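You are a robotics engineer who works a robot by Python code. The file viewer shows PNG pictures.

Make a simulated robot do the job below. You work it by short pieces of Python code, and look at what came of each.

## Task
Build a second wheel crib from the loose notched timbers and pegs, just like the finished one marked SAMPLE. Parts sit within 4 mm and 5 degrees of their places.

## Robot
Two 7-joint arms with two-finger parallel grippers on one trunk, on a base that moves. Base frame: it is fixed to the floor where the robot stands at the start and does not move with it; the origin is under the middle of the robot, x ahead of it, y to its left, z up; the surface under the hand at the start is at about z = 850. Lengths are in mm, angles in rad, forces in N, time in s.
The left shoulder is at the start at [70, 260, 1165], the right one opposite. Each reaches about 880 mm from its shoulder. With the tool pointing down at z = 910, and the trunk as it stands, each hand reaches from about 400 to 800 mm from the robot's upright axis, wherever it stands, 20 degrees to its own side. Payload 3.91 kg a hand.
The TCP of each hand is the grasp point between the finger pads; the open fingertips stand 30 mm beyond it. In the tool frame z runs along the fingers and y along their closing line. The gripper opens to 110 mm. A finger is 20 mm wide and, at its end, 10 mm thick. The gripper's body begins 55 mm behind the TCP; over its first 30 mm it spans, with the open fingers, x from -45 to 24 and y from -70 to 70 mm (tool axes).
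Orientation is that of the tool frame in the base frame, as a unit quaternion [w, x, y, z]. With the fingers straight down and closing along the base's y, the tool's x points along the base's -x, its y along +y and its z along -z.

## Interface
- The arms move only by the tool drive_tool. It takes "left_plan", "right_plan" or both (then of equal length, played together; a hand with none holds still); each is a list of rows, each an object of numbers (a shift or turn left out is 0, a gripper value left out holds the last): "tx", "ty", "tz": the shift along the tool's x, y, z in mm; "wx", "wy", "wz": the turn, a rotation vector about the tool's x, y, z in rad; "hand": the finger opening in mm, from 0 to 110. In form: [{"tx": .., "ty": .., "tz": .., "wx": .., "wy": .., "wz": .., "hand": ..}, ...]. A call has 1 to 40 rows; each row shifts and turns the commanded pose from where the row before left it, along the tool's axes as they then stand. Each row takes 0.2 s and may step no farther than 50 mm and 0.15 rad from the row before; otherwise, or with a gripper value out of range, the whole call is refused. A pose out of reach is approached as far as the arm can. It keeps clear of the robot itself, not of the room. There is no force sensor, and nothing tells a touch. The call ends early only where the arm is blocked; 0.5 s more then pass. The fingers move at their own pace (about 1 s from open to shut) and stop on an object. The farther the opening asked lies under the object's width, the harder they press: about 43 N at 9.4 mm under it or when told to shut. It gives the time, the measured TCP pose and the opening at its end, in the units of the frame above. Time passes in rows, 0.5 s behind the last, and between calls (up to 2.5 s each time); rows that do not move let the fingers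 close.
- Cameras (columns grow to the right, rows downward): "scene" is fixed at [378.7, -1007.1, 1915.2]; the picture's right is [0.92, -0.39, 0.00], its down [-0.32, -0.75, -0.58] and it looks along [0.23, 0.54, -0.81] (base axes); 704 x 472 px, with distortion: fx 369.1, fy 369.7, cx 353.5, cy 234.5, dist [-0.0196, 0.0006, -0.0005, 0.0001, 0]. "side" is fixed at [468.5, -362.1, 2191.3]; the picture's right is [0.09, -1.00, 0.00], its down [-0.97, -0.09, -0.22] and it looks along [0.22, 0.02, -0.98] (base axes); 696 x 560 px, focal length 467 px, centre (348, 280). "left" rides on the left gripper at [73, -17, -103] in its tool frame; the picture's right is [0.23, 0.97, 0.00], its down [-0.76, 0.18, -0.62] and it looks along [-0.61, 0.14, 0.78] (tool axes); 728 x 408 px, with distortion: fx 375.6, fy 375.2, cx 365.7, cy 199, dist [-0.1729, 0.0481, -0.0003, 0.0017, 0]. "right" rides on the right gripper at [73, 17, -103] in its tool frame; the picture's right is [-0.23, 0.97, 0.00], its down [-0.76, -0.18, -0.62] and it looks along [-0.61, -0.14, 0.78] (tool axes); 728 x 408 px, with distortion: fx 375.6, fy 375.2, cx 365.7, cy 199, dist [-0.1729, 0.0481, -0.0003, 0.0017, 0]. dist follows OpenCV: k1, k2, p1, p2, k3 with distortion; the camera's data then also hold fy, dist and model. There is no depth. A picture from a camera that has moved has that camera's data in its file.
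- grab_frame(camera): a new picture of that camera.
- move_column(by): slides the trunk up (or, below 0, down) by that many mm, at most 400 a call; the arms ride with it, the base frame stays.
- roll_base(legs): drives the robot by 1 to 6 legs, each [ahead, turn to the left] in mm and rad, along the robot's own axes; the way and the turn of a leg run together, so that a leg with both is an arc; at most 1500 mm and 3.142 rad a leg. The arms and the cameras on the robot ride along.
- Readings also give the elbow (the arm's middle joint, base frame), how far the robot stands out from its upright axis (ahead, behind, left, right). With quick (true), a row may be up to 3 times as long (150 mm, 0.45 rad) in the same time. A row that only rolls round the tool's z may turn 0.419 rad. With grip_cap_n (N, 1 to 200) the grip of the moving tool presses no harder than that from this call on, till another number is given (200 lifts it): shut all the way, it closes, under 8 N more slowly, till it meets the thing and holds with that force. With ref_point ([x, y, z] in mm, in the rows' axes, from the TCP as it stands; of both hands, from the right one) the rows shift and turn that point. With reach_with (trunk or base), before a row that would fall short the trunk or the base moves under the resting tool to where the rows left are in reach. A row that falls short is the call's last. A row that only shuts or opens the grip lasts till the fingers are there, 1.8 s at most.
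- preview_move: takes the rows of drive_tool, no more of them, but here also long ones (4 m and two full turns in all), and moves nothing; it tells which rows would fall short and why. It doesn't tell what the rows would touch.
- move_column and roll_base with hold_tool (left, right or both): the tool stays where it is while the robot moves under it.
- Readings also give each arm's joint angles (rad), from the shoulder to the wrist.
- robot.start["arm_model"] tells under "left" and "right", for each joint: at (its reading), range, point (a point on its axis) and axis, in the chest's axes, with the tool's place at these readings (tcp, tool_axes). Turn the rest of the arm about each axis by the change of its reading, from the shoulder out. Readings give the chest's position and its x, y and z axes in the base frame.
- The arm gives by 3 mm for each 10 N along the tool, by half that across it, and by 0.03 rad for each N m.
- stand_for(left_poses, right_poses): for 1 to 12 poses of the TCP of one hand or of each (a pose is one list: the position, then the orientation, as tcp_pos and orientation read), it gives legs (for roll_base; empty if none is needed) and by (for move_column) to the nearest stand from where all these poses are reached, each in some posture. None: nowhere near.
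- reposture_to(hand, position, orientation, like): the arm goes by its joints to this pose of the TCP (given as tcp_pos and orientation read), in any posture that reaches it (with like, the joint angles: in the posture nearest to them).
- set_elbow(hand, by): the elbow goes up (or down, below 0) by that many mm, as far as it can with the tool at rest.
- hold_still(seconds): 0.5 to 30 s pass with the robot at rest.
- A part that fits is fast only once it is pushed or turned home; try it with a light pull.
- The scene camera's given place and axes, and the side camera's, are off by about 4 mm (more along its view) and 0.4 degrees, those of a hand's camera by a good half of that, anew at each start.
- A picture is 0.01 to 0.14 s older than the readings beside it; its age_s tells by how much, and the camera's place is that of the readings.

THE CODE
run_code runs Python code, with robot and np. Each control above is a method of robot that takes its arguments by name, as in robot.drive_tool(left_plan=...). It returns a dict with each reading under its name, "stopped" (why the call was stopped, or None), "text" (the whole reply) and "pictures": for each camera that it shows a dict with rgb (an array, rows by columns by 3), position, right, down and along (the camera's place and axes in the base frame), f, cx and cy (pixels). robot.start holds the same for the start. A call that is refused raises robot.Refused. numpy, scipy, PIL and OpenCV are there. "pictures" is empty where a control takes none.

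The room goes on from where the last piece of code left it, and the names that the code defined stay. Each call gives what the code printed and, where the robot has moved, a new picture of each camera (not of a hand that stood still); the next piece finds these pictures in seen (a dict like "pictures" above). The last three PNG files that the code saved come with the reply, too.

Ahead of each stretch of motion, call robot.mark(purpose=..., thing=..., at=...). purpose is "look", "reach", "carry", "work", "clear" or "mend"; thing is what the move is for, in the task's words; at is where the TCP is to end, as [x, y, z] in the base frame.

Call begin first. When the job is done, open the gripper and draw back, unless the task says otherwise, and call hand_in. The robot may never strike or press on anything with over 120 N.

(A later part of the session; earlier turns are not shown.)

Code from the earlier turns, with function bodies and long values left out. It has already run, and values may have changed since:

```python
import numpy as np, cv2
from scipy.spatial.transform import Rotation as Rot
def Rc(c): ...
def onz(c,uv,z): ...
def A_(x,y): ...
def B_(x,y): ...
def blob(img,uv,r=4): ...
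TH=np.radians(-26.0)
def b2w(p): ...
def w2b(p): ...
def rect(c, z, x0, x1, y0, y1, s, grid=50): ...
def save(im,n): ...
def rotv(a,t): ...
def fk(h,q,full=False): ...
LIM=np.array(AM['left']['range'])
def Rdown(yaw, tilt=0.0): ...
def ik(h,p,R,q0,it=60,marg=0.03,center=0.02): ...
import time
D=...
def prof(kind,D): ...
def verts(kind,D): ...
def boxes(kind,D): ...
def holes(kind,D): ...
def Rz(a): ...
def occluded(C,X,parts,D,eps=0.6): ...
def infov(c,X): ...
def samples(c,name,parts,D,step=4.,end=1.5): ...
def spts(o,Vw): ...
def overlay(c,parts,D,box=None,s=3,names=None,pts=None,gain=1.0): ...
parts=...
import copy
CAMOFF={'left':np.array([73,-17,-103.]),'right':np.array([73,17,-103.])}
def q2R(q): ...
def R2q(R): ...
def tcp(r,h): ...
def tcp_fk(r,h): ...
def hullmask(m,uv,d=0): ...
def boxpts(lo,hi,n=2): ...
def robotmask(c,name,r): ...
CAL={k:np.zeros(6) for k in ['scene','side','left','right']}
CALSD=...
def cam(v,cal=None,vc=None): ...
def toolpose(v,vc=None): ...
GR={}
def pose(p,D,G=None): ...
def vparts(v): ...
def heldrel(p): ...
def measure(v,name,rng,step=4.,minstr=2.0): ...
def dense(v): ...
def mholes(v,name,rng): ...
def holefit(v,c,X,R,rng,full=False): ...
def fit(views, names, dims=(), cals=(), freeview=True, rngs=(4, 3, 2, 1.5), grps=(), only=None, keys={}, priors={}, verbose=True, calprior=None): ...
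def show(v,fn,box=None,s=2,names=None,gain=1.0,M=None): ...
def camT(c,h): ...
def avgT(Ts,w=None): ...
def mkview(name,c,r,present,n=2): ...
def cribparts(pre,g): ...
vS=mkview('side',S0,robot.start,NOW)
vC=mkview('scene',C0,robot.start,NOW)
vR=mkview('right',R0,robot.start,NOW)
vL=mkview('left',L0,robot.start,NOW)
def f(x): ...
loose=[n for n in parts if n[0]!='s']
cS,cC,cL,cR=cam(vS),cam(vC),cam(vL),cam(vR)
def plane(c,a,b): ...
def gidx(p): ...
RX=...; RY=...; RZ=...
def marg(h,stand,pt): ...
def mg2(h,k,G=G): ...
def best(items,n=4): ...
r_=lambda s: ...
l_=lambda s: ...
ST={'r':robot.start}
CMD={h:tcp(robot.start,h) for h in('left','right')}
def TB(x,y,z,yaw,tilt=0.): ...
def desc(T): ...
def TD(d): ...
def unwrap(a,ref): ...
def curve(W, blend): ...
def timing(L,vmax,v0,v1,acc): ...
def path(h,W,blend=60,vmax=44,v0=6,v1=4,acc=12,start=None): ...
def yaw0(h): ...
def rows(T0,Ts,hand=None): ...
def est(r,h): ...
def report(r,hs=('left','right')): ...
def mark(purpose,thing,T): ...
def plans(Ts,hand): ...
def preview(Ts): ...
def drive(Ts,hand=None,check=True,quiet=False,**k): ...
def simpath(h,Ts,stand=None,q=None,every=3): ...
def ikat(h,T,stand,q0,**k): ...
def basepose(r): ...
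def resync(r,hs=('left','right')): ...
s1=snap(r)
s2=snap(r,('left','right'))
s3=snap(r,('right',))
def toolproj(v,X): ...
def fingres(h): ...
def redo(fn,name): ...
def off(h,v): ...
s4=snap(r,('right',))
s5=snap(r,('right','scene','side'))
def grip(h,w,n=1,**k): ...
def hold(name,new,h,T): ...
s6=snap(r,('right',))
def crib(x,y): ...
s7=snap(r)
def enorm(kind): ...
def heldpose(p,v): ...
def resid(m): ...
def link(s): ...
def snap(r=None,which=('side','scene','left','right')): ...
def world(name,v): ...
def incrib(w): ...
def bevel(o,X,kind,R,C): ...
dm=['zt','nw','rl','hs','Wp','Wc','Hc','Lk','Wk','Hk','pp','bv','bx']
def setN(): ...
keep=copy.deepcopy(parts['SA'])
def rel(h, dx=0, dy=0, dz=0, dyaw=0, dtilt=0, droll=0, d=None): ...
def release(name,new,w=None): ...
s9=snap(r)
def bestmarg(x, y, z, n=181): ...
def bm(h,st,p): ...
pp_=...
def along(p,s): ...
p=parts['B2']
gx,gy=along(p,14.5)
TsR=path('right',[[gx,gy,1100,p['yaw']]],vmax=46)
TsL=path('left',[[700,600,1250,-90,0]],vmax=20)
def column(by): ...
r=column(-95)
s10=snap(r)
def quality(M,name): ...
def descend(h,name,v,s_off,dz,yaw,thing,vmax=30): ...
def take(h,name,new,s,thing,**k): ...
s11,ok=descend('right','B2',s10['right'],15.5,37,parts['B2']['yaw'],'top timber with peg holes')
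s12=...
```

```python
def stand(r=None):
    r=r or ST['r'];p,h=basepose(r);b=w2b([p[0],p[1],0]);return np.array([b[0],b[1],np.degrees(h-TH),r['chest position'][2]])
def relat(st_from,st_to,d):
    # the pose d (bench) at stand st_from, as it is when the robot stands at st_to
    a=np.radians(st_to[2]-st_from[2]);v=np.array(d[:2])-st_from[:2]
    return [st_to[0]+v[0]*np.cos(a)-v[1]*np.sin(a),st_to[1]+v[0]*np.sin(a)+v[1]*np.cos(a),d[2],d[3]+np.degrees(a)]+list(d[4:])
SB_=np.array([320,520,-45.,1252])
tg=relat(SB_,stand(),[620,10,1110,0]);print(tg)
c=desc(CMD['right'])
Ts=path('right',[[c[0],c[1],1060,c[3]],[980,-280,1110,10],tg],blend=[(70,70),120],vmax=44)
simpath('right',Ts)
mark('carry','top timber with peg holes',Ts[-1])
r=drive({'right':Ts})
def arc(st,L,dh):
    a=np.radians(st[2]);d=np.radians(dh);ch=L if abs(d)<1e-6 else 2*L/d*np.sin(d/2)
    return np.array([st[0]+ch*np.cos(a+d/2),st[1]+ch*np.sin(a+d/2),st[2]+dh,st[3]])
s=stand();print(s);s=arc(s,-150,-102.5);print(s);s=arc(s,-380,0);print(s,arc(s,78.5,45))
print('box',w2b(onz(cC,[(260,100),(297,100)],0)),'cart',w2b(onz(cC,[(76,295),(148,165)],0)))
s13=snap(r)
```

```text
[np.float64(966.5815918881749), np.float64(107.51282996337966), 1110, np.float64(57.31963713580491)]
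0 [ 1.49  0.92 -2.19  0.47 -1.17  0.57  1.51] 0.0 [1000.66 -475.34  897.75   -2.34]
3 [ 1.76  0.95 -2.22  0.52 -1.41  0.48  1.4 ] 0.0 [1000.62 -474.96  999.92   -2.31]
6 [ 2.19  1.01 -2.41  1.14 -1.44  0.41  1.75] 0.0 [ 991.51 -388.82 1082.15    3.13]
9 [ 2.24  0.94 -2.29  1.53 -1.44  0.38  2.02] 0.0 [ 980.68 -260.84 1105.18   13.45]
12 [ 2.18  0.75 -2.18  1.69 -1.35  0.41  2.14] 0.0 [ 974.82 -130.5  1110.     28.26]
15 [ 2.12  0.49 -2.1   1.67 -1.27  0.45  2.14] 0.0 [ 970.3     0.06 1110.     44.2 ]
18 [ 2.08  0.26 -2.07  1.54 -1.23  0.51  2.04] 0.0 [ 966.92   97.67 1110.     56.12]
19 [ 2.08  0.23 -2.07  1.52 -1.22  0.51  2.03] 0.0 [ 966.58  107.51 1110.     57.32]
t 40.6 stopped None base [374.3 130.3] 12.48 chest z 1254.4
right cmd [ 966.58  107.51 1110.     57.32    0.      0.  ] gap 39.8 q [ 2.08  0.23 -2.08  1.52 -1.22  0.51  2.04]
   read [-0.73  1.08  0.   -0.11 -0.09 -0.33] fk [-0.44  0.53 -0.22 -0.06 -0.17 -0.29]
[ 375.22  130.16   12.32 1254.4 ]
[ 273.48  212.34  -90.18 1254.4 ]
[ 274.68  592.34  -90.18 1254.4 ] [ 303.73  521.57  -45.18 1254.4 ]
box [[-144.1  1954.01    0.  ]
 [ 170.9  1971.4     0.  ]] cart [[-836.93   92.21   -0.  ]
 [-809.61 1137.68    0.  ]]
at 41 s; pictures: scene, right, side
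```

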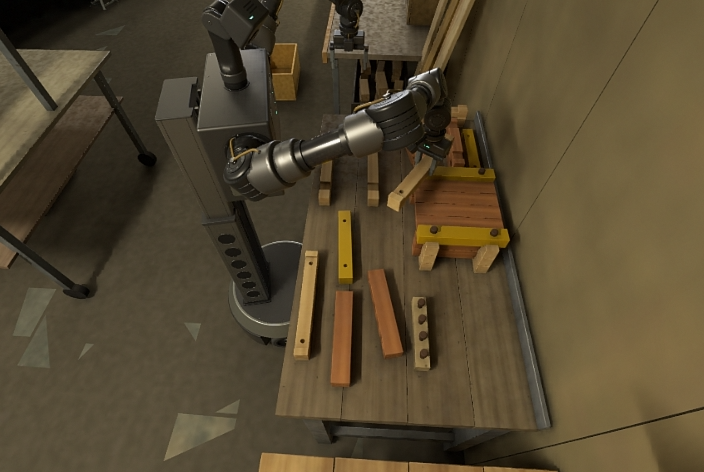

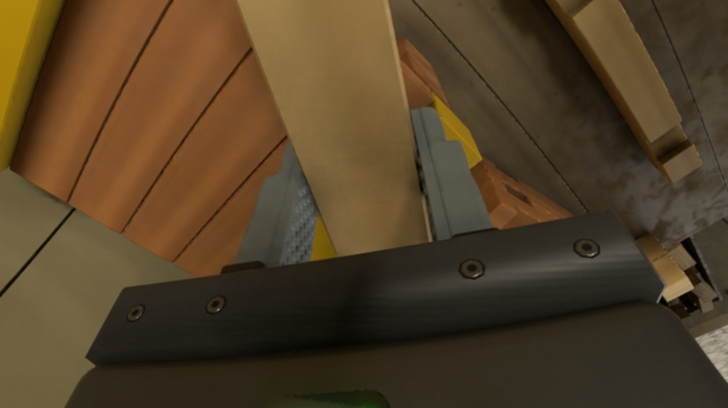

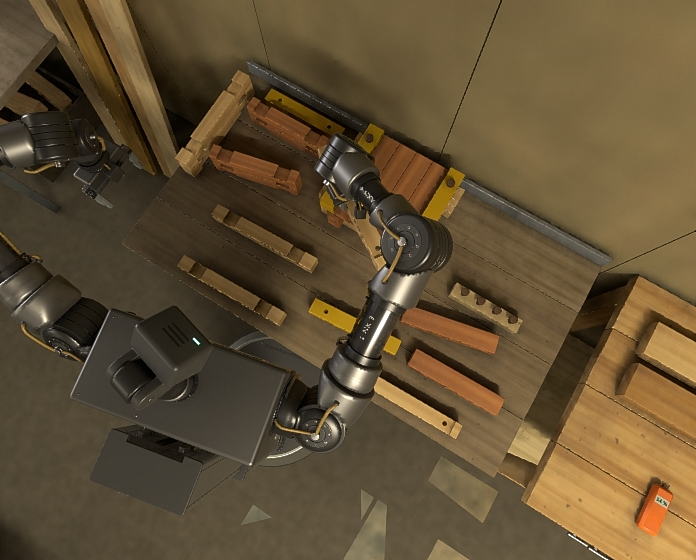

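```python
def roll(legs):
    r=robot.roll_base(legs=[[float(a),float(np.radians(b))] for a,b in legs]);resync(r);report(r);print(r['stands out'],stand(r));return r
s=stand();s=arc(s,-122,-102.3);L2=-(592-s[1]);s=arc(s,L2,0);print(s,L2)
mark('reach','red cross timbers',TB(880,500,1155,0))
r=roll([[-122,-102.3],[L2,0]])
s=stand()
def solve1(s,goal):
    # one arc that ends at the goal's heading, as near to its place as can be
    dh=goal[2]-s[2];a=np.radians(s[2]+dh/2);ch=(np.array(goal[:2])-s[:2])@[np.cos(a),np.sin(a)];d=np.radians(dh)
    L=ch if abs(d)<1e-6 else ch*d/2/np.sin(d/2);return [L,dh]
leg=solve1(s,SB_);e=arc(s,*leg);print(leg,e,np.hypot(620-e[0],598-e[1]))
if np.hypot(620-e[0],598-e[1])>302 and np.linalg.norm(e[:2]-SB_[:2])<12: r=roll([leg])
s14=snap(r)
```

```text
[ 292.17  592.    -89.98 1254.4 ] -395.1105672028784
t 51.9 stopped stopped in leg 2: the robot was blocked (the scanner: something stands in the base's way); the commanded pose is now the measured one base [301.7 578.4] -91.28 chest z 1253.6
left cmd [ 683.35  156.93 1155.46  166.72    0.      0.  ] gap 110.0 q [ 2.51  0.93 -2.28  2.15 -1.37  0.48  0.86]
   read [ 0.05 -0.3   0.54  0.02  0.08 -0.22] fk [-0.1   0.59 -1.07 -0.04 -0.01 -0.16]
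right cmd [ 143.94   11.91 1109.4   -46.2     0.      0.  ] gap 39.8 q [ 2.08  0.23 -2.08  1.52 -1.22  0.51  2.04]
   read [0.32 0.04 0.3  0.02 0.09 0.07] fk [-0.64 -0.09 -0.6  -0.04  0.05  0.09]
[629.0, 284.0, 630.0, 396.0] [ 301.63  579.42  -91.29 1253.6 ]
[np.float64(63.702572018404396), np.float64(46.289881433644965)] [ 324.7   521.89  -45.   1253.6 ] 304.9497573991102
t 54.6 stopped None base [319.  522.6] -44.42 chest z 1252.8
left cmd [ 893.95  510.68 1154.2  -146.41    0.      0.  ] gap 110.0 q [ 2.51  0.93 -2.28  2.15 -1.37  0.48  0.86]
   read [-0.53 -1.05  0.5  -0.03 -0.01 -0.11] fk [ 1.06  2.11 -1.    0.05  0.09 -0.08]
right cmd [ 631.     17.57 1108.61    0.78    0.      0.  ] gap 39.8 q [ 2.08  0.23 -2.07  1.52 -1.22  0.51  2.04]
   read [-0.68 -0.31  0.19  0.03  0.    0.  ] fk [ 1.36  0.61 -0.38 -0.07  0.02  0.01]
[629.0, 284.0, 629.0, 398.0] [ 321.97  522.08  -44.37 1252.8 ]
at 55 s; pictures: scene, right, left, side
```

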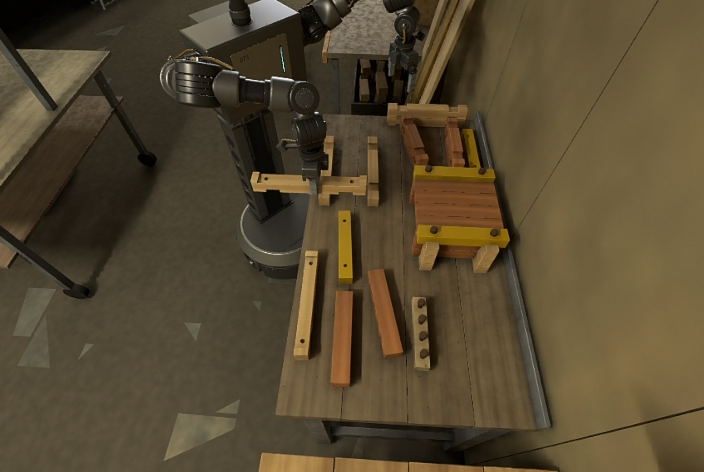

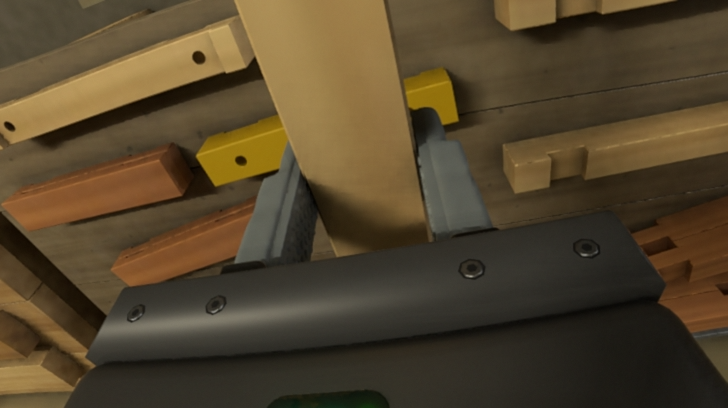

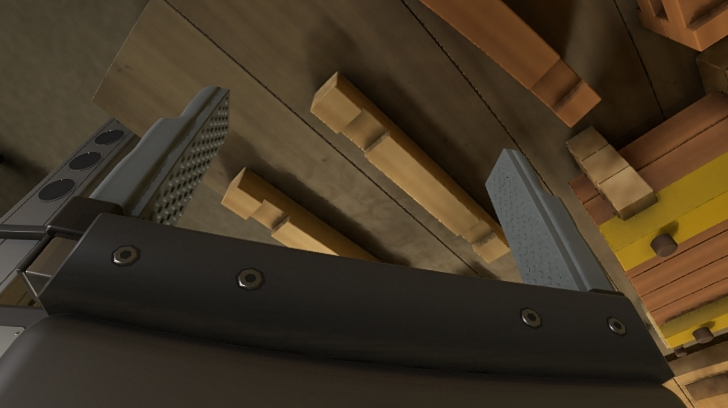

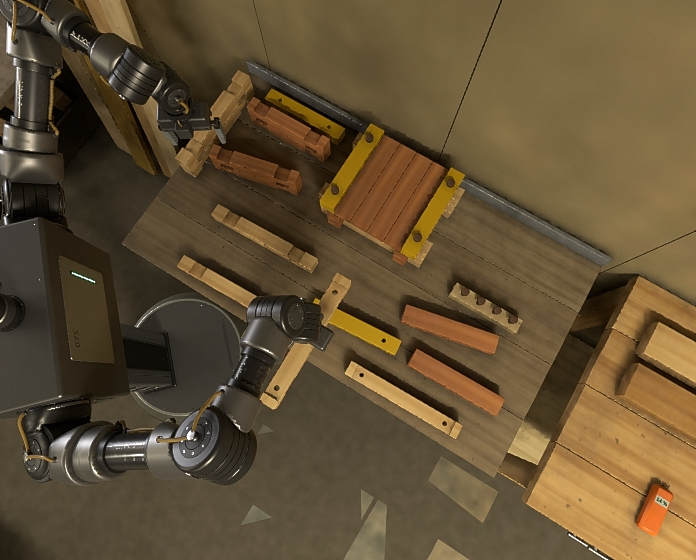

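```python
M=fit(list(s14.values()),['B2h'],keys={'B2h':['x','z','pitch']},priors={('B2h','x'):(-15.2,.4),('B2h','z'):(-36.5,.3),('B2h','pitch'):(0,.3)},rngs=(5,3,2,1.5))
def syncview(h,v,w=1.):
    e=off(h,v);CMD[h]=TD(desc(CMD[h])+e*[w,w,w,w,0,0])
p=parts['R2t']
Ts=path('left',[[p['x'],p['y'],1040,unwrap(p['yaw']+180,yaw0('left'))]],vmax=44)
simpath('left',Ts)
mark('reach','red cross timber',Ts[-1])
r=drive({'left':Ts},hand={'left':{1:56}})
s15=snap(r,('left','side','scene'))
M=fit(list(s15.values()),['R2t'],rngs=(5,3,2,1.5));print('off',off('left',s15['left']))
show(s15['left'],'a.png',(0,0,728,340))
```

```text
p B2h: x=-15.13(0.24) z=-36.66(0.16) pitch=0.12(0.12)
v 44: 0.70(0.16) -0.02(0.13) 0.94(0.14) 1.68(0.39) -0.57(0.48) 0.43(0.24)
v 45: 0.76(0.11) -0.69(0.13) -0.32(0.12) 0.16(0.44) -0.58(0.42) 0.58(0.20)
resid [(42, 'side', 868, 0.17), (43, 'scene', 630, 0.2), (44, 'left', 763, 0.32), (45, 'right', 808, 0.25)]
0 [ 2.45  0.94 -2.22  2.11 -1.41  0.46  0.86] 0.0 [ 903.13  507.66 1149.83 -144.25]
3 [ 2.25  0.88 -2.24  1.76 -1.38  0.39  0.92] 0.0 [ 982.55  481.51 1112.   -125.58]
6 [ 1.99  0.72 -2.23  1.17 -1.35  0.43  0.97] 0.0 [1083.31  448.34 1064.   -101.89]
9 [ 1.82  0.52 -2.33  0.66 -1.35  0.63  0.9 ] 0.0 [1133.69  431.76 1040.    -90.05]
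t 57.1 stopped None base [319.  522.6] -44.42 chest z 1254.0
left cmd [1133.69  431.76 1040.    -90.05    0.      0.  ] gap 55.7 q [ 1.87  0.53 -2.45  0.76 -1.23  0.69  1.01]
   read [ 0.44  2.46 -0.9   0.06  0.    0.  ] fk [-0.14  1.89 -0.12  0.1  -0.15 -0.01]
p R2t: x=1133.33(0.13) y=431.63(0.15) yaw=89.97(0.07)
v 46: 0.30(0.11) -0.37(0.16) 0.67(0.13) 0.69(0.76) -0.36(0.40) 0.86(0.44)
resid [(46, 'left', 520, 0.31), (47, 'side', 865, 0.17), (48, 'scene', 617, 0.23)]
off [ 0.28  1.92 -0.05  0.12  0.08 -0.05]
at 57 s; pictures: scene, left, side, a.png
```

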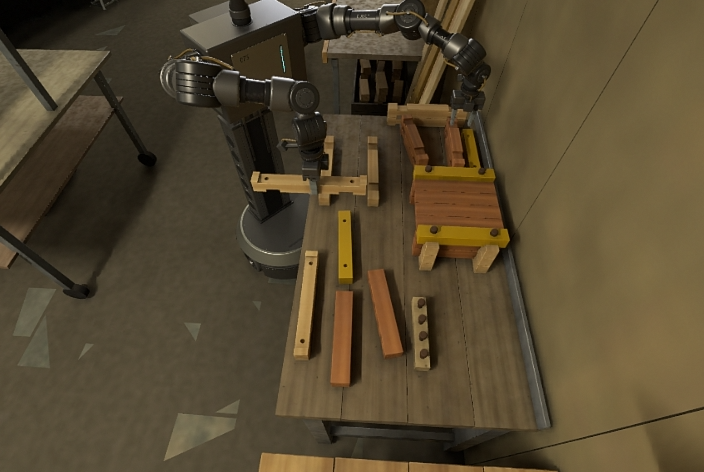

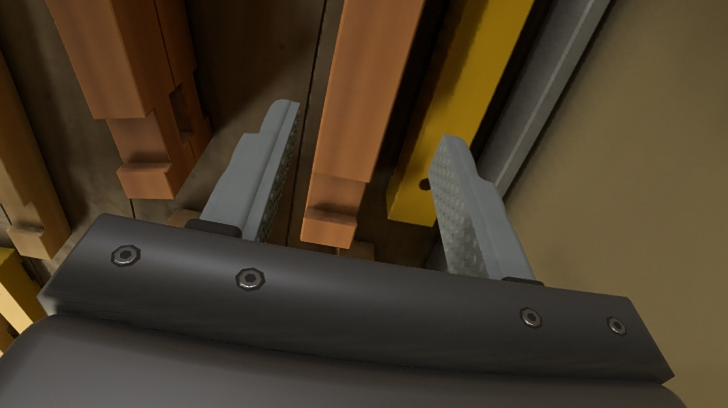

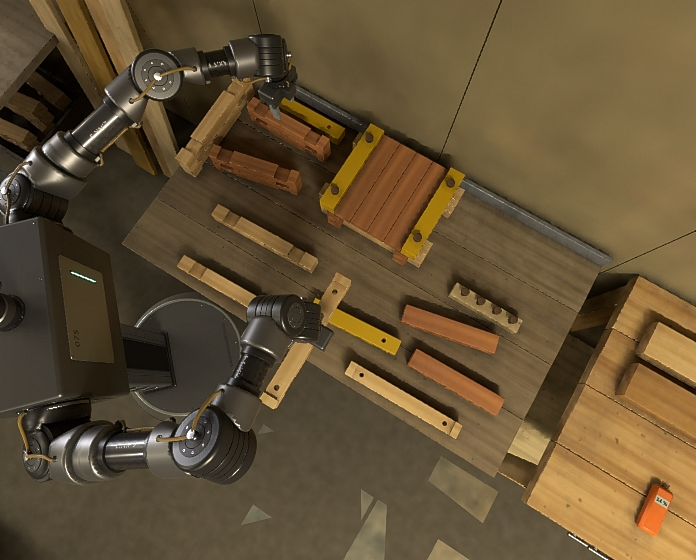

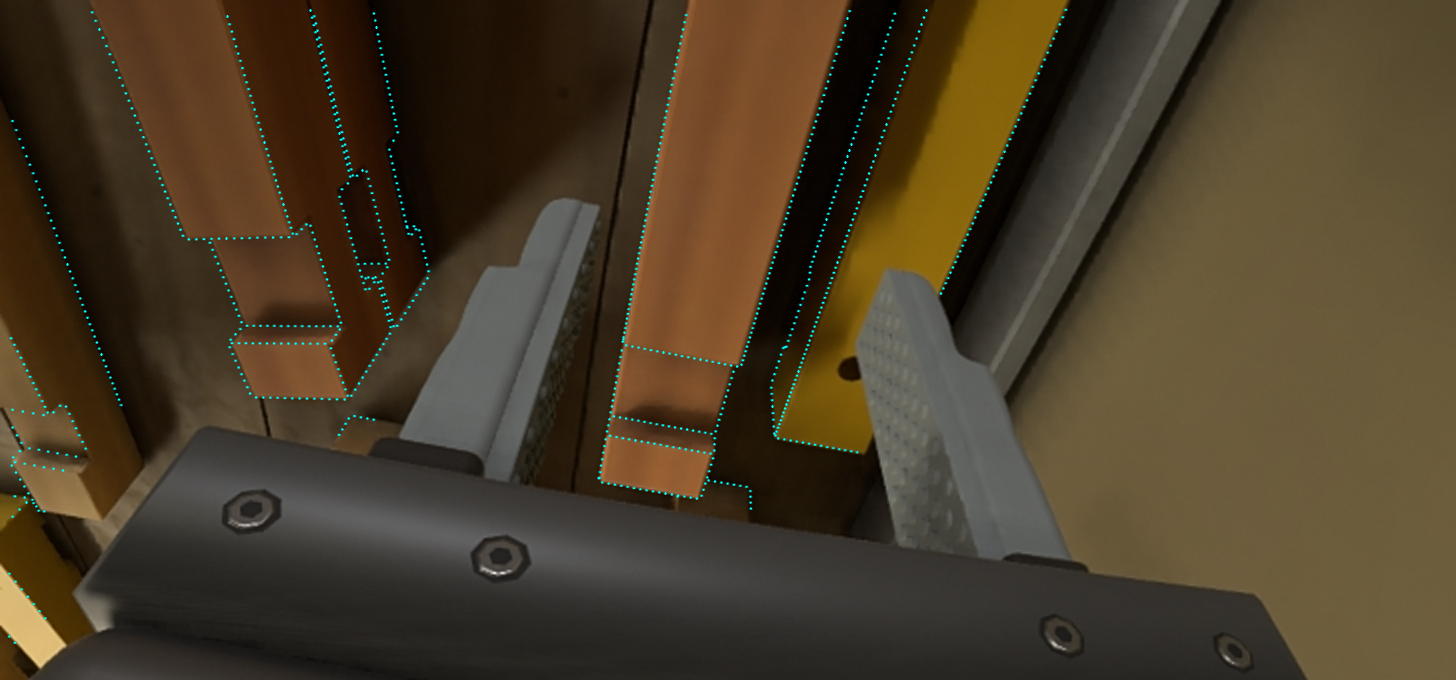

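```python
for k in CAL:
    CAL[k]=np.r_[CAL[k],np.zeros(4)];CALSD[k]=list(CALSD[k])+[.004,.003,.003,.004]
def cam(v,cal=None,vc=None):
    c=dict(v['c']);k=CAL[v['name']] if cal is None else cal;vc=v['vc'] if vc is None else vc
    R=Rc(c).T;p=c['position']+R@k[:3];R=R@rv(k[3:6])
    if v['name'] in CAMOFF:
        Q=rv(vc[3:]);t=v['T'][0];p=t+vc[:3]+Q@(p-t);R=Q@R
    f=c['f'];d=np.array(c.get('dist',np.zeros(5)),float);d[0]+=k[9]
    c.update(position=p,right=R[:,0],down=R[:,1],along=R[:,2],f=f*(1+k[6]),fy=c.get('fy',f)*(1+k[6]),cx=c['cx']+f*k[7],cy=c['cy']+f*k[8],dist=d);return c
def rv(w): return cv2.Rodrigues(np.array(w,float))[0]
s=open('lib2.py').read().replace("        for i in range(6): prm.append((CAL[cn]","        for i in range(10): prm.append((CAL[cn]");open('lib2.py','w').write(s);redo('lib2.py','fit')
VV=[vS,vC,vR,vL,s1['left'],s1['right'],s2['left'],s2['right'],s3['right'],s5['right'],s7['left'],s9['right'],s9['side'],s9['scene'],s10['left'],s10['right'],s11['right'],s13['right'],s14['left'],s14['right'],s14['side'],s15['left']]
t0=time.time()
st=[n for n in loose]+['SB2','SBp']
M=fit(VV,st,dims=dm,grps=['S'],cals=['scene','side','left','right'],rngs=(2,1.5),only=[n for n in parts if 'hand' not in parts[n]],priors={'zt':(850,4)})
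setN();print(time.time()-t0,GR['N'],incrib(world('SBp',None)))
```

```text
p SA: x=628.76(0.23) y=306.32(0.22) yaw=91.76(0.04)
p SB: x=832.38(0.35) y=-540.02(0.24) yaw=-0.32(0.04)
p B1: x=621.46(0.27) y=-263.03(0.22) yaw=91.43(0.03)
p B2: x=983.17(0.33) y=-472.83(0.24) yaw=-2.26(0.04)
p P1b: x=737.94(0.32) y=-364.03(0.25) yaw=91.48(0.08)
p P1t: x=736.21(0.30) y=-364.15(0.23) yaw=91.40(0.06)
p P2b: x=856.89(0.30) y=-280.82(0.24) yaw=102.23(0.07)
p P2t: x=854.79(0.28) y=-281.24(0.23) yaw=102.24(0.05)
p Y1: x=723.44(0.23) y=-49.78(0.21) yaw=94.69(0.05)
p Y2: x=1207.94(0.30) y=426.38(0.33) yaw=90.14(0.07)
p R1b: x=970.83(0.27) y=443.84(0.25) yaw=102.11(0.05)
p R1t: x=970.40(0.26) y=443.73(0.23) yaw=102.08(0.04)
p R2b: x=1133.70(0.29) y=431.73(0.29) yaw=90.05(0.07)
p R2t: x=1132.92(0.28) y=431.88(0.27) yaw=89.91(0.05)
p Lb: x=1034.91(0.39) y=634.73(0.30) yaw=0.84(0.07)
p Lt: x=1035.00(0.33) y=634.55(0.28) yaw=0.91(0.06)
p K: x=962.64(0.29) y=-339.92(0.23) yaw=89.87(0.01)
p SB2: x=782.48(18.81) y=-548.05(0.26) yaw=0.16(0.13)
p SBp: x=808.42(0.23) y=311.78(0.21) yaw=91.81(0.03)
g S: x=1083.54(0.22) y=49.66(0.24) yaw=-0.05(0.03)
d zt: zt=848.32(0.39) nw=40.91(0.07) rl=299.08(0.17) hs=127.44(0.05) Wp=53.21(0.08) Wc=44.06(0.09) Hc=39.60(0.08) Lk=210.37(0.17) Wk=40.93(0.15) Hk=34.62(0.16) pp=53.03(0.05) bv=1.32(0.06) bx=1.02(0.07)
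c scene: 1.87(1.02) -1.39(0.87) 5.69(2.83) -5.75(1.64) 4.68(1.59) -1.04(0.54) -2.50(2.37) -1.03(1.45) -4.27(1.73) 2.75(2.72)
c side: 2.09(1.24) 2.47(1.39) 7.13(3.34) -1.75(0.89) -5.83(0.74) 1.45(0.44) -3.20(2.55) -2.43(1.24) 2.12(1.16) -0.59(1.86)
c left: -0.97(0.25) -1.08(0.25) 1.62(0.47) -1.62(1.00) -0.54(0.70) -3.97(0.60) 0.94(0.77) -2.55(0.66) -1.57(0.99) -0.02(0.28)
c right: 0.73(0.23) -0.67(0.25) -4.21(0.44) 0.14(0.97) -0.57(0.70) 0.20(0.55) 0.91(0.64) -0.04(0.71) -1.97(0.94) -0.87(0.26)
v 2: -0.61(0.25) 0.52(0.28) 0.45(0.24) 1.03(0.58) 0.33(0.67) -0.95(0.51)
v 3: 0.30(0.42) -0.15(0.41) -0.14(0.43) -0.69(0.81) 0.73(0.90) -0.12(0.74)
v 6: -0.29(0.31) -0.07(0.33) -0.37(0.27) 0.49(0.68) -0.01(0.76) -0.42(0.57)
v 7: -0.03(0.25) -0.27(0.26) 0.01(0.23) 1.12(0.69) -0.19(0.72) 0.34(0.53)
v 8: -0.68(0.36) -0.34(0.37) -0.21(0.33) 1.28(0.69) 0.47(0.72) 0.16(0.56)
v 9: -0.33(0.32) 0.74(0.32) 0.62(0.30) 0.33(0.68) -0.85(0.72) -0.54(0.52)
v 10: 0.11(0.29) 0.39(0.27) -0.42(0.30) -0.42(1.00) -0.55(1.03) 0.29(0.69)
v 14: 1.02(0.31) 0.56(0.23) 0.36(0.28) -0.76(1.13) 1.45(0.92) 0.93(1.03)
v 20: 0.16(0.33) 0.23(0.29) -0.11(0.28) -0.93(0.69) 1.16(0.65) 0.02(0.60)
v 29: -0.11(0.27) -0.97(0.31) 0.14(0.22) 1.48(0.77) 0.32(0.65) 0.46(0.59)
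v 32: -0.47(0.33) -0.40(0.30) 0.07(0.29) -1.57(0.81) -0.33(0.73) -0.10(0.60)
v 33: -0.28(0.31) -0.21(0.28) -0.57(0.38) 0.27(1.24) 0.68(1.22) -0.52(0.94)
v 34: 0.14(0.29) 0.52(0.24) -0.03(0.30) -0.75(1.18) 0.37(1.26) -0.36(0.99)
v 41: 0.11(0.26) -0.18(0.25) -0.75(0.24) -0.94(0.60) -0.52(0.84) 0.43(0.56)
v 44: 0.46(0.34) 0.35(0.30) 0.68(0.27) 1.75(0.67) -0.12(0.71) 0.25(0.58)
v 45: 0.42(0.24) -0.57(0.25) 0.03(0.25) 0.29(0.70) 0.50(0.66) -0.18(0.52)
v 46: 0.06(0.28) -0.14(0.33) 0.38(0.31) 0.44(0.83) -0.17(0.68) 0.52(0.65)
resid [(0, 'side', 971, 0.16), (1, 'scene', 685, 0.19), (2, 'right', 915, 0.19), (3, 'left', 192, 0.24), (6, 'left', 339, 0.18), (7, 'right', 667, 0.17), (8, 'left', 608, 0.25), (9, 'right', 758, 0.25), (10, 'right', 487, 0.18), (14, 'right', 233, 0.13), (20, 'left', 582, 0.32), (29, 'right', 685, 0.25), (26, 'side', 698, 0.15), (27, 'scene', 561, 0.2), (32, 'left', 646, 0.28), (33, 'right', 183, 0.15), (34, 'right', 166, 0.09), (41, 'right', 617, 0.4), (44, 'left', 769, 0.25), (45, 'right', 728, 0.25), (42, 'side', 858, 0.16), (46, 'left', 543, 0.28)]
58.96774458885193 {'x': np.float64(718.7181306790432), 'y': np.float64(309.0720179247296), 'yaw': np.float64(1.7553897634676616)} [89.74 -0.04  0.    0.05 -0.    0.  ]
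at 57 s; pictures: none, as the robot has not moved
```

```python
s16,ok=descend('left','R2t',s15['left'],29,40,parts['R2t']['yaw']+180,'red cross timber')
def take(h,name,new,s,thing,**k):
    mark('reach',thing,CMD[h]);r=grip(h,0,**k);hold(name,new,h,toolpose(s[h]));s2=snap(r,(h,));p=parts[new]
    v=s2[h];v['vc0']=np.r_[toolpose(s[h])[0]-v['T'][0],Rot.from_matrix(toolpose(s[h])[1]@v['T'][1].T).as_rotvec()];v['vc'][:]=v['vc0']
    M=fit([v],[new],keys={new:['x','y','yaw','z']},priors={(new,'x'):(p['x'],.3),(new,'z'):(p['z'],.2),(new,'y'):(0,.15),(new,'yaw'):(0,.08)},rngs=(4,2,1.5));print(quality(M,new))
    return s2
if ok: s17=take('left','R2t','H1',s16,'red cross timber')
show((s17 if ok else s16)['left'],'a.png',(0,0,728,340))
```

```text
t 59.3 stopped None base [319.  522.6] -44.42 chest z 1252.8
left cmd [1133.    458.85  933.66  -90.2    -0.04    0.04] gap 55.7 q [ 1.66  0.64 -2.22  0.78 -1.17  0.46  0.99]
   read [-0.45  0.74  0.24  0.21  0.04 -0.04] fk [ 0.04  1.64  2.1   0.17 -0.06 -0.14]
p R2t: x=1132.81(0.13) y=431.79(0.11) yaw=90.18(0.08)
v 49: 0.11(0.10) 0.81(0.11) 0.04(0.08) 0.63(1.05) -0.19(0.63) 2.11(0.74)
resid [(49, 'left', 296, 0.31), (50, 'side', 842, 0.17), (51, 'scene', 582, 0.24)]
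moved -0.11 -0.09 along 28.49 lateral 1.01 dz 0.61 dyaw -0.09 quality (0.23, 169) off [-1.28  1.42  0.27  0.29  0.1  -0.07]
t 60.1 stopped None base [319.  522.6] -44.42 chest z 1252.8
left cmd [1133.    458.85  933.66  -90.2    -0.04    0.04] gap 39.7 q [ 1.66  0.64 -2.22  0.78 -1.18  0.46  0.99]
   read [-0.89  0.97  1.24  0.21  0.04 -0.04] fk [-0.14  2.99  1.98  0.29  0.03 -0.05]
held {'kind': 'red', 'hand': 'left', 'x': 28.526619440304888, 'y': 0.0, 'z': -40.582433684407604, 'yaw': 0.0, 'pitch': -0.0579346733740289, 'roll': 0.0} was y 1.02 yaw 0.09
p H1: x=29.01(0.08) y=-0.32(0.06) yaw=0.10(0.07) z=-40.69(0.16)
v 52: 0.37(0.11) 0.77(0.11) -1.08(0.08) -0.03(1.08) 0.53(0.73) 2.93(0.74)
resid [(52, 'left', 255, 0.4)]
(0.45, 90)
at 60 s; pictures: scene, left, side, a.png
```

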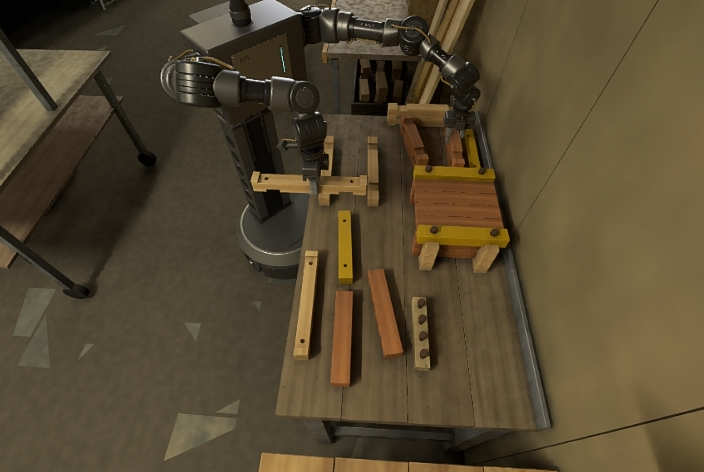

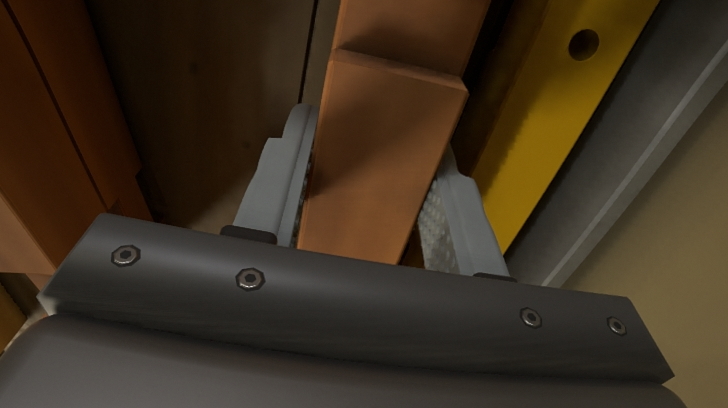

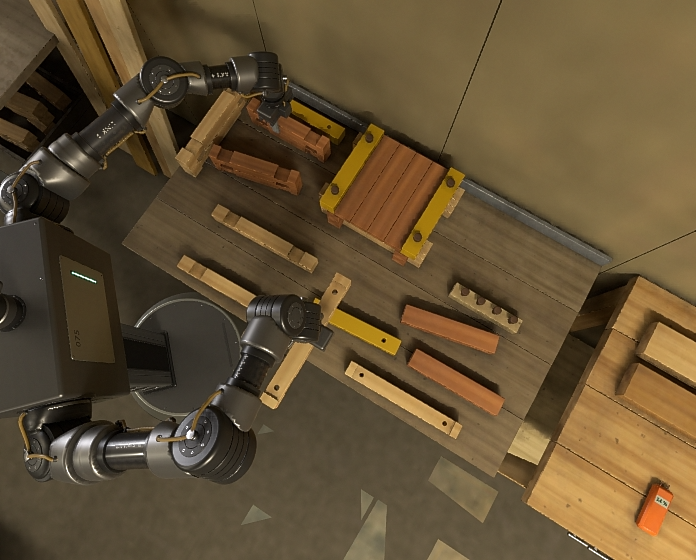

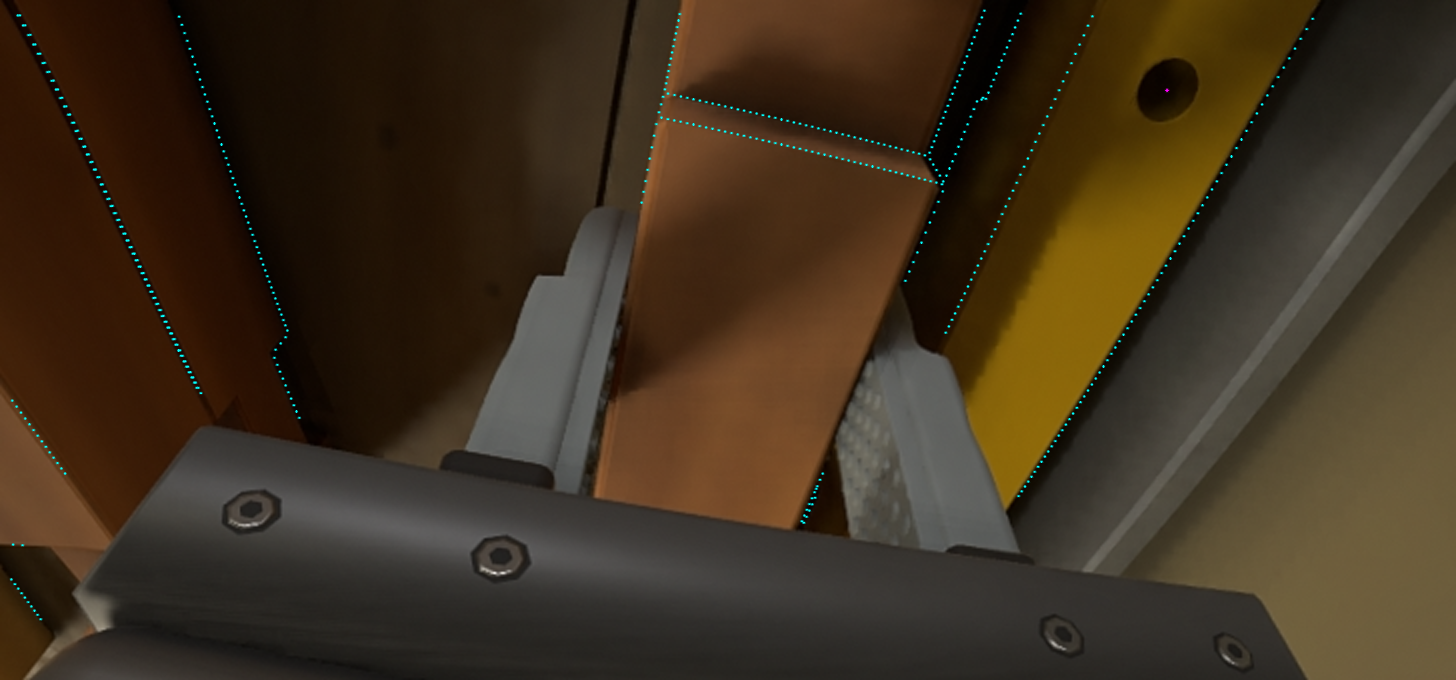

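```python
save(overlay(cam(s17['left']),{},D,(310,0,510,140),7,gain=1.6),'a.png')
save(overlay(cam(s17['left']),vparts(s17['left']),D,(310,0,510,140),7,gain=1.6,names=['H1']),'b.png')
v=s16['left'];R,t=pose(parts['Y2'],D);X=holes('curb',D)@R.T+t;print(holefit(v,cam(v),X[1],R,3,True))
v=s4['right'];R,t=pose(parts['B2'],D);X=holes('bearer',D)@R.T+t;print(holefit(v,cam(v),X[0],R,3,True))
```

```text
(array([1311.97,  -65.4 ,  887.92]), np.float64(6.493740923462834))
(array([ 563.53, -795.57,  885.32]), np.float64(6.4206216472795195))
at 60 s; pictures: a.png, b.png
```

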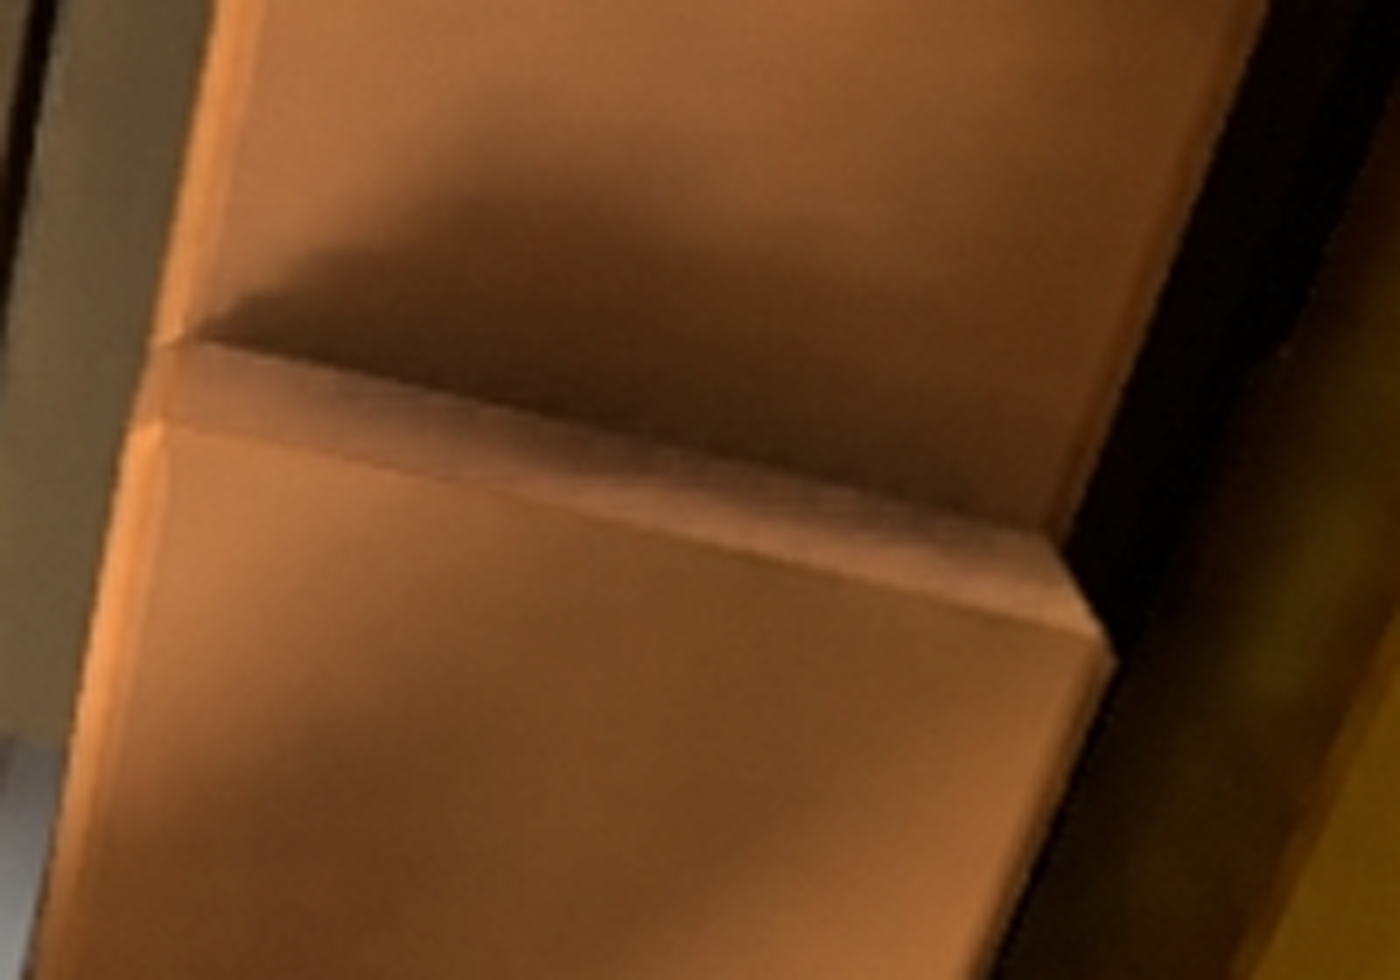

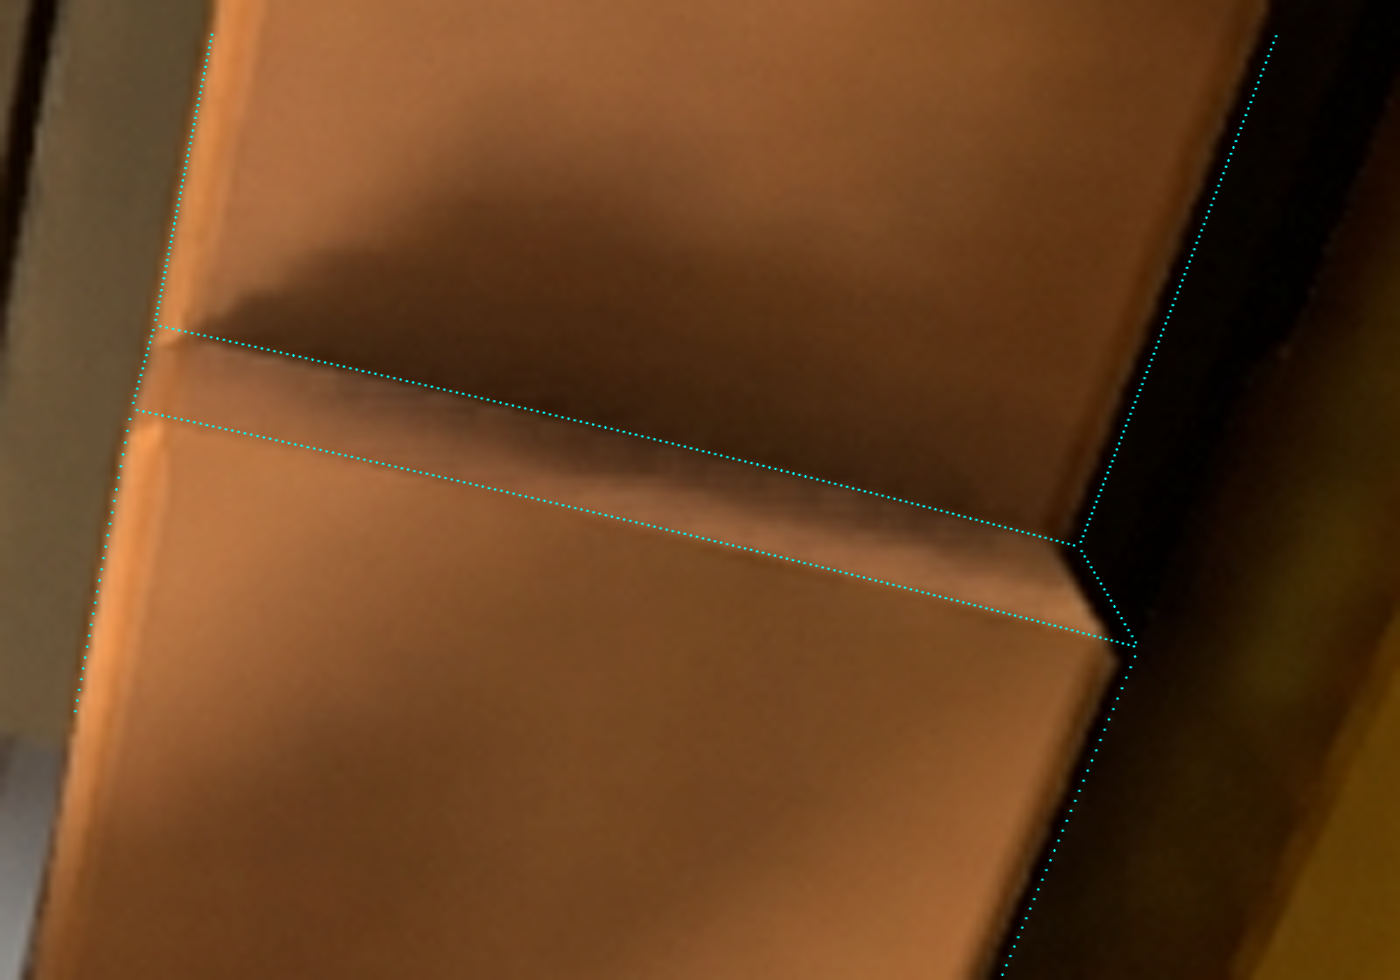

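```python
def bevel(o,X,kind,R,C,info=False):
    N0=enorm(kind)[o[:,0].astype(int),o[:,1].astype(int)];N=N0@R.T;n1,n2=N[:,0],N[:,1];d=C-X
    a=(d*n1).sum(1);b=(d*n2).sum(1);sil=a*b<0;lg=np.abs(N0[:,:,0]).sum(1)<.5
    w1=np.where(sil,((a+b>0)==(a>0))*1.,.5);r=np.where(lg,D['bv'],0.)
    if info: return np.where(lg&~sil&(np.abs(N0).sum((1,2))>0),r*np.abs(a+b)/(d*d).sum(1),0)
    return X-r[:,None]*(w1[:,None]*n1+(1-w1)[:,None]*n2)
s=open('lib2.py').read()
s=s.replace("    o,uv,nr,off,b,key=[z[ok] for z in (o,uv,nr,off,b,key)]","    band=bevel(o,X,p['kind'],R,c['position'],True)*c['f']\n    o,uv,nr,off,b,key,band=[z[ok] for z in (o,uv,nr,off,b,key,band)]")
s=s.replace("sd=np.sqrt(s1**2+cnt[inv]*(.2**2+(1./b)**2))","sd=np.sqrt(s1**2+cnt[inv]*(.2**2+(1./b)**2+(.35*band)**2))")
s=s.replace("    X=spts(o,Vw);uv=proj(c,X);e=Vw[o[:,1].astype(int)]-Vw[o[:,0].astype(int)];e/=np.linalg.norm(e,axis=1,keepdims=True)\n    tg=proj(c,X+e*.5)-uv;tg/=","    X=bevel(o,spts(o,Vw),p['kind'],R,c['position']);uv=proj(c,X);e=Vw[o[:,1].astype(int)]-Vw[o[:,0].astype(int)];e/=np.linalg.norm(e,axis=1,keepdims=True)\n    tg=proj(c,X+e*.5)-uv;tg/=")
s=s.replace("    od=v['_dense'];dd=od[0][None]-uv[:,None]","    od=v['_dense'];dd=od[0][None]-proj(c,spts(o,Vw))[:,None]")
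open('lib2.py','w').write(s);redo('lib2.py','measure')
D.update(bv=1.3,hr=6.5)
dm=[d for d in dm if d!='bx']
for k in CAL: CALSD[k][6:]=[.001,.0015,.0015,.001]
VV2=VV+[s16['left'],s17['left'],s6['right'],s12['right']]
for n in ('H1','SBh','B2h'): parts[n].update(y=0.,yaw=0.)
hk={n:['x','y','z','yaw'] for n in ('H1','SBh','B2h')};hp={'zt':(850,4)}
for n in hk: hp.update({(n,'y'):(0,.08),(n,'yaw'):(0,.04),(n,'x'):(parts[n]['x'],.5),(n,'z'):(parts[n]['z'],.4)})
for v in (s17['left'],s12['right']): v['vc0']=np.zeros(6)
t0=time.time()
M=fit(VV2,st+list(hk),dims=dm,grps=['S'],cals=['scene','side','left','right'],rngs=(2,1.5),keys=hk,priors=hp)
setN();print(time.time()-t0,GR['N'],incrib(world('SBp',None)),fingres('left'),fingres('right'))
```

```text
p SA: x=628.79(0.15) y=306.64(0.18) yaw=91.71(0.03)
p SB: x=832.16(0.30) y=-540.76(0.18) yaw=-0.36(0.04)
p B1: x=621.26(0.23) y=-263.19(0.17) yaw=91.41(0.03)
p B2: x=983.27(0.28) y=-473.59(0.18) yaw=-2.32(0.03)
p P1b: x=737.77(0.27) y=-364.42(0.18) yaw=91.51(0.07)
p P1t: x=735.80(0.25) y=-364.49(0.18) yaw=91.33(0.05)
p P2b: x=856.78(0.26) y=-281.28(0.20) yaw=102.24(0.07)
p P2t: x=854.76(0.23) y=-281.62(0.18) yaw=102.22(0.05)
p Y1: x=723.40(0.18) y=-49.76(0.17) yaw=94.62(0.04)
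p Y2: x=1209.18(0.19) y=426.59(0.23) yaw=90.04(0.05)
p R1b: x=971.30(0.16) y=444.47(0.19) yaw=102.05(0.04)
p R1t: x=971.18(0.15) y=444.17(0.18) yaw=102.09(0.04)
p R2b: x=1134.64(0.20) y=432.13(0.23) yaw=90.00(0.07)
p R2t: x=1133.95(0.17) y=432.27(0.21) yaw=89.98(0.04)
p Lb: x=1036.11(0.30) y=635.48(0.24) yaw=0.88(0.07)
p Lt: x=1035.68(0.21) y=635.44(0.22) yaw=0.98(0.05)
p K: x=962.80(0.25) y=-340.52(0.18) yaw=89.83(0.06)
p SB2: x=782.44(20.00) y=-548.70(0.21) yaw=0.13(0.12)
p SBp: x=808.89(0.14) y=312.05(0.17) yaw=91.76(0.03)
p H1: x=28.61(0.20) y=-0.00(0.07) z=-40.95(0.27) yaw=0.01(0.04)
p SBh: x=-0.63(0.25) y=0.03(0.06) z=-39.35(0.25) yaw=0.05(0.03)
p B2h: x=-15.00(0.37) y=-0.03(0.06) z=-36.66(0.25) yaw=-0.01(0.03)
g S: x=1084.15(0.16) y=49.47(0.18) yaw=-0.09(0.02)
d zt: zt=848.50(0.25) nw=41.46(0.05) rl=299.83(0.15) hs=127.60(0.05) Wp=53.19(0.08) Wc=43.73(0.08) Hc=40.06(0.08) Lk=210.25(0.17) Wk=40.68(0.18) Hk=34.93(0.18) pp=53.25(0.06) bv=0.99(0.03)
c scene: 1.39(0.97) -1.01(0.74) 2.64(1.18) -6.11(0.94) 6.05(1.22) -0.42(0.49) -0.88(0.93) -0.15(1.06) -3.33(1.07) 0.57(0.96)
c side: 1.64(1.01) 3.44(1.13) 1.76(1.31) 0.52(0.76) -4.53(0.68) 1.96(0.35) -0.45(0.96) -1.53(0.96) 0.71(0.94) -0.20(0.90)
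c left: -0.43(0.12) -1.15(0.20) 1.00(0.29) -3.41(0.84) -0.25(0.61) -3.26(0.52) 0.06(0.54) -1.64(0.57) -0.54(0.80) 0.16(0.25)
c right: 0.70(0.10) -0.64(0.21) -4.45(0.28) -0.31(0.87) -0.43(0.65) 0.67(0.47) 0.11(0.51) 0.58(0.63) -1.96(0.81) -0.65(0.25)
v 2: -0.71(0.23) 0.61(0.25) 0.70(0.23) 1.10(0.57) 1.03(0.67) -0.87(0.47)
v 3: 0.56(0.40) -0.20(0.39) 0.01(0.42) -0.02(0.80) 0.73(0.87) -0.07(0.70)
v 6: 0.03(0.28) -0.24(0.29) -0.46(0.24) 0.24(0.65) -0.11(0.74) -0.31(0.53)
v 7: -0.20(0.24) -0.63(0.25) -0.08(0.22) 0.80(0.68) -0.72(0.74) 0.16(0.51)
v 8: -0.66(0.34) -0.19(0.36) -0.37(0.30) 0.59(0.67) -0.07(0.70) 0.13(0.52)
v 9: -0.66(0.31) 0.43(0.31) 0.80(0.29) 0.25(0.67) -1.47(0.71) -0.52(0.49)
v 10: -0.17(0.27) -0.19(0.25) -0.34(0.29) -0.26(1.01) -0.25(1.03) 0.02(0.68)
v 14: 0.31(0.26) 0.25(0.20) 0.39(0.24) -0.62(1.11) 0.94(0.88) 0.92(0.98)
v 20: 0.39(0.25) 0.31(0.24) 0.43(0.25) 0.28(0.66) 1.58(0.62) -0.00(0.56)
v 29: -0.04(0.18) -0.85(0.27) 0.37(0.20) 1.94(0.78) -0.05(0.64) 0.08(0.56)
v 32: -0.12(0.29) -0.23(0.27) 0.53(0.27) -0.67(0.79) -0.06(0.70) -0.28(0.56)
v 33: -0.47(0.29) -0.85(0.26) -0.41(0.37) -0.13(1.24) 0.65(1.22) -0.84(0.92)
v 34: -0.05(0.26) -0.14(0.20) 0.06(0.27) -0.03(1.15) 0.00(1.25) -0.38(0.98)
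v 41: 0.95(0.22) -0.21(0.21) -0.49(0.22) -1.34(0.58) 0.30(0.84) 0.86(0.54)
v 44: 1.00(0.27) 0.82(0.25) 0.36(0.25) 1.07(0.65) 0.63(0.68) 0.22(0.54)
v 45: 0.46(0.21) -0.32(0.22) 0.11(0.23) 0.10(0.67) 0.41(0.65) -0.20(0.49)
v 46: 0.77(0.20) -0.44(0.26) 0.50(0.25) 0.64(0.78) -0.13(0.60) 0.71(0.59)
v 49: 0.88(0.19) 0.34(0.23) -0.12(0.23) -0.19(0.98) -0.65(0.66) 0.05(0.72)
v 52: 0.98(0.21) 0.42(0.24) -1.09(0.23) -0.66(1.07) -0.43(0.77) 0.37(0.75)
v 17: 0.10(0.28) 0.23(0.19) 0.54(0.32) -0.31(1.13) 0.87(1.03) 0.55(0.96)
v 37: -0.24(0.34) -0.44(0.21) -0.02(0.54) -0.15(1.17) 0.07(1.27) -0.13(1.13)
resid [(0, 'side', 984, 0.16), (1, 'scene', 683, 0.18), (2, 'right', 917, 0.18), (3, 'left', 193, 0.19), (6, 'left', 359, 0.19), (7, 'right', 658, 0.2), (8, 'left', 622, 0.25), (9, 'right', 759, 0.28), (10, 'right', 470, 0.19), (14, 'right', 259, 0.16), (20, 'left', 689, 0.27), (29, 'right', 680, 0.27), (26, 'side', 714, 0.15), (27, 'scene', 560, 0.22), (32, 'left', 657, 0.21), (33, 'right', 184, 0.14), (34, 'right', 162, 0.09), (41, 'right', 693, 0.32), (44, 'left', 758, 0.21), (45, 'right', 812, 0.21), (42, 'side', 882, 0.16), (46, 'left', 633, 0.19), (49, 'left', 346, 0.12), (52, 'left', 335, 0.16), (17, 'right', 252, 0.25), (37, 'right', 138, 0.08)]
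59.18763971328735 {'x': np.float64(718.7512656742729), 'y': np.float64(309.3276963571117), 'yaw': np.float64(1.7092188297484796)} [90.18  0.03  0.    0.05 -0.    0.  ] [ 0.86  1.22  0.72 -0.18 -2.59  0.46 -1.88  0.  ] [ 0.28  0.31  0.48  0.64 -0.95  0.48 -1.04  0.12]
at 60 s; pictures: none, as the robot has not moved
```

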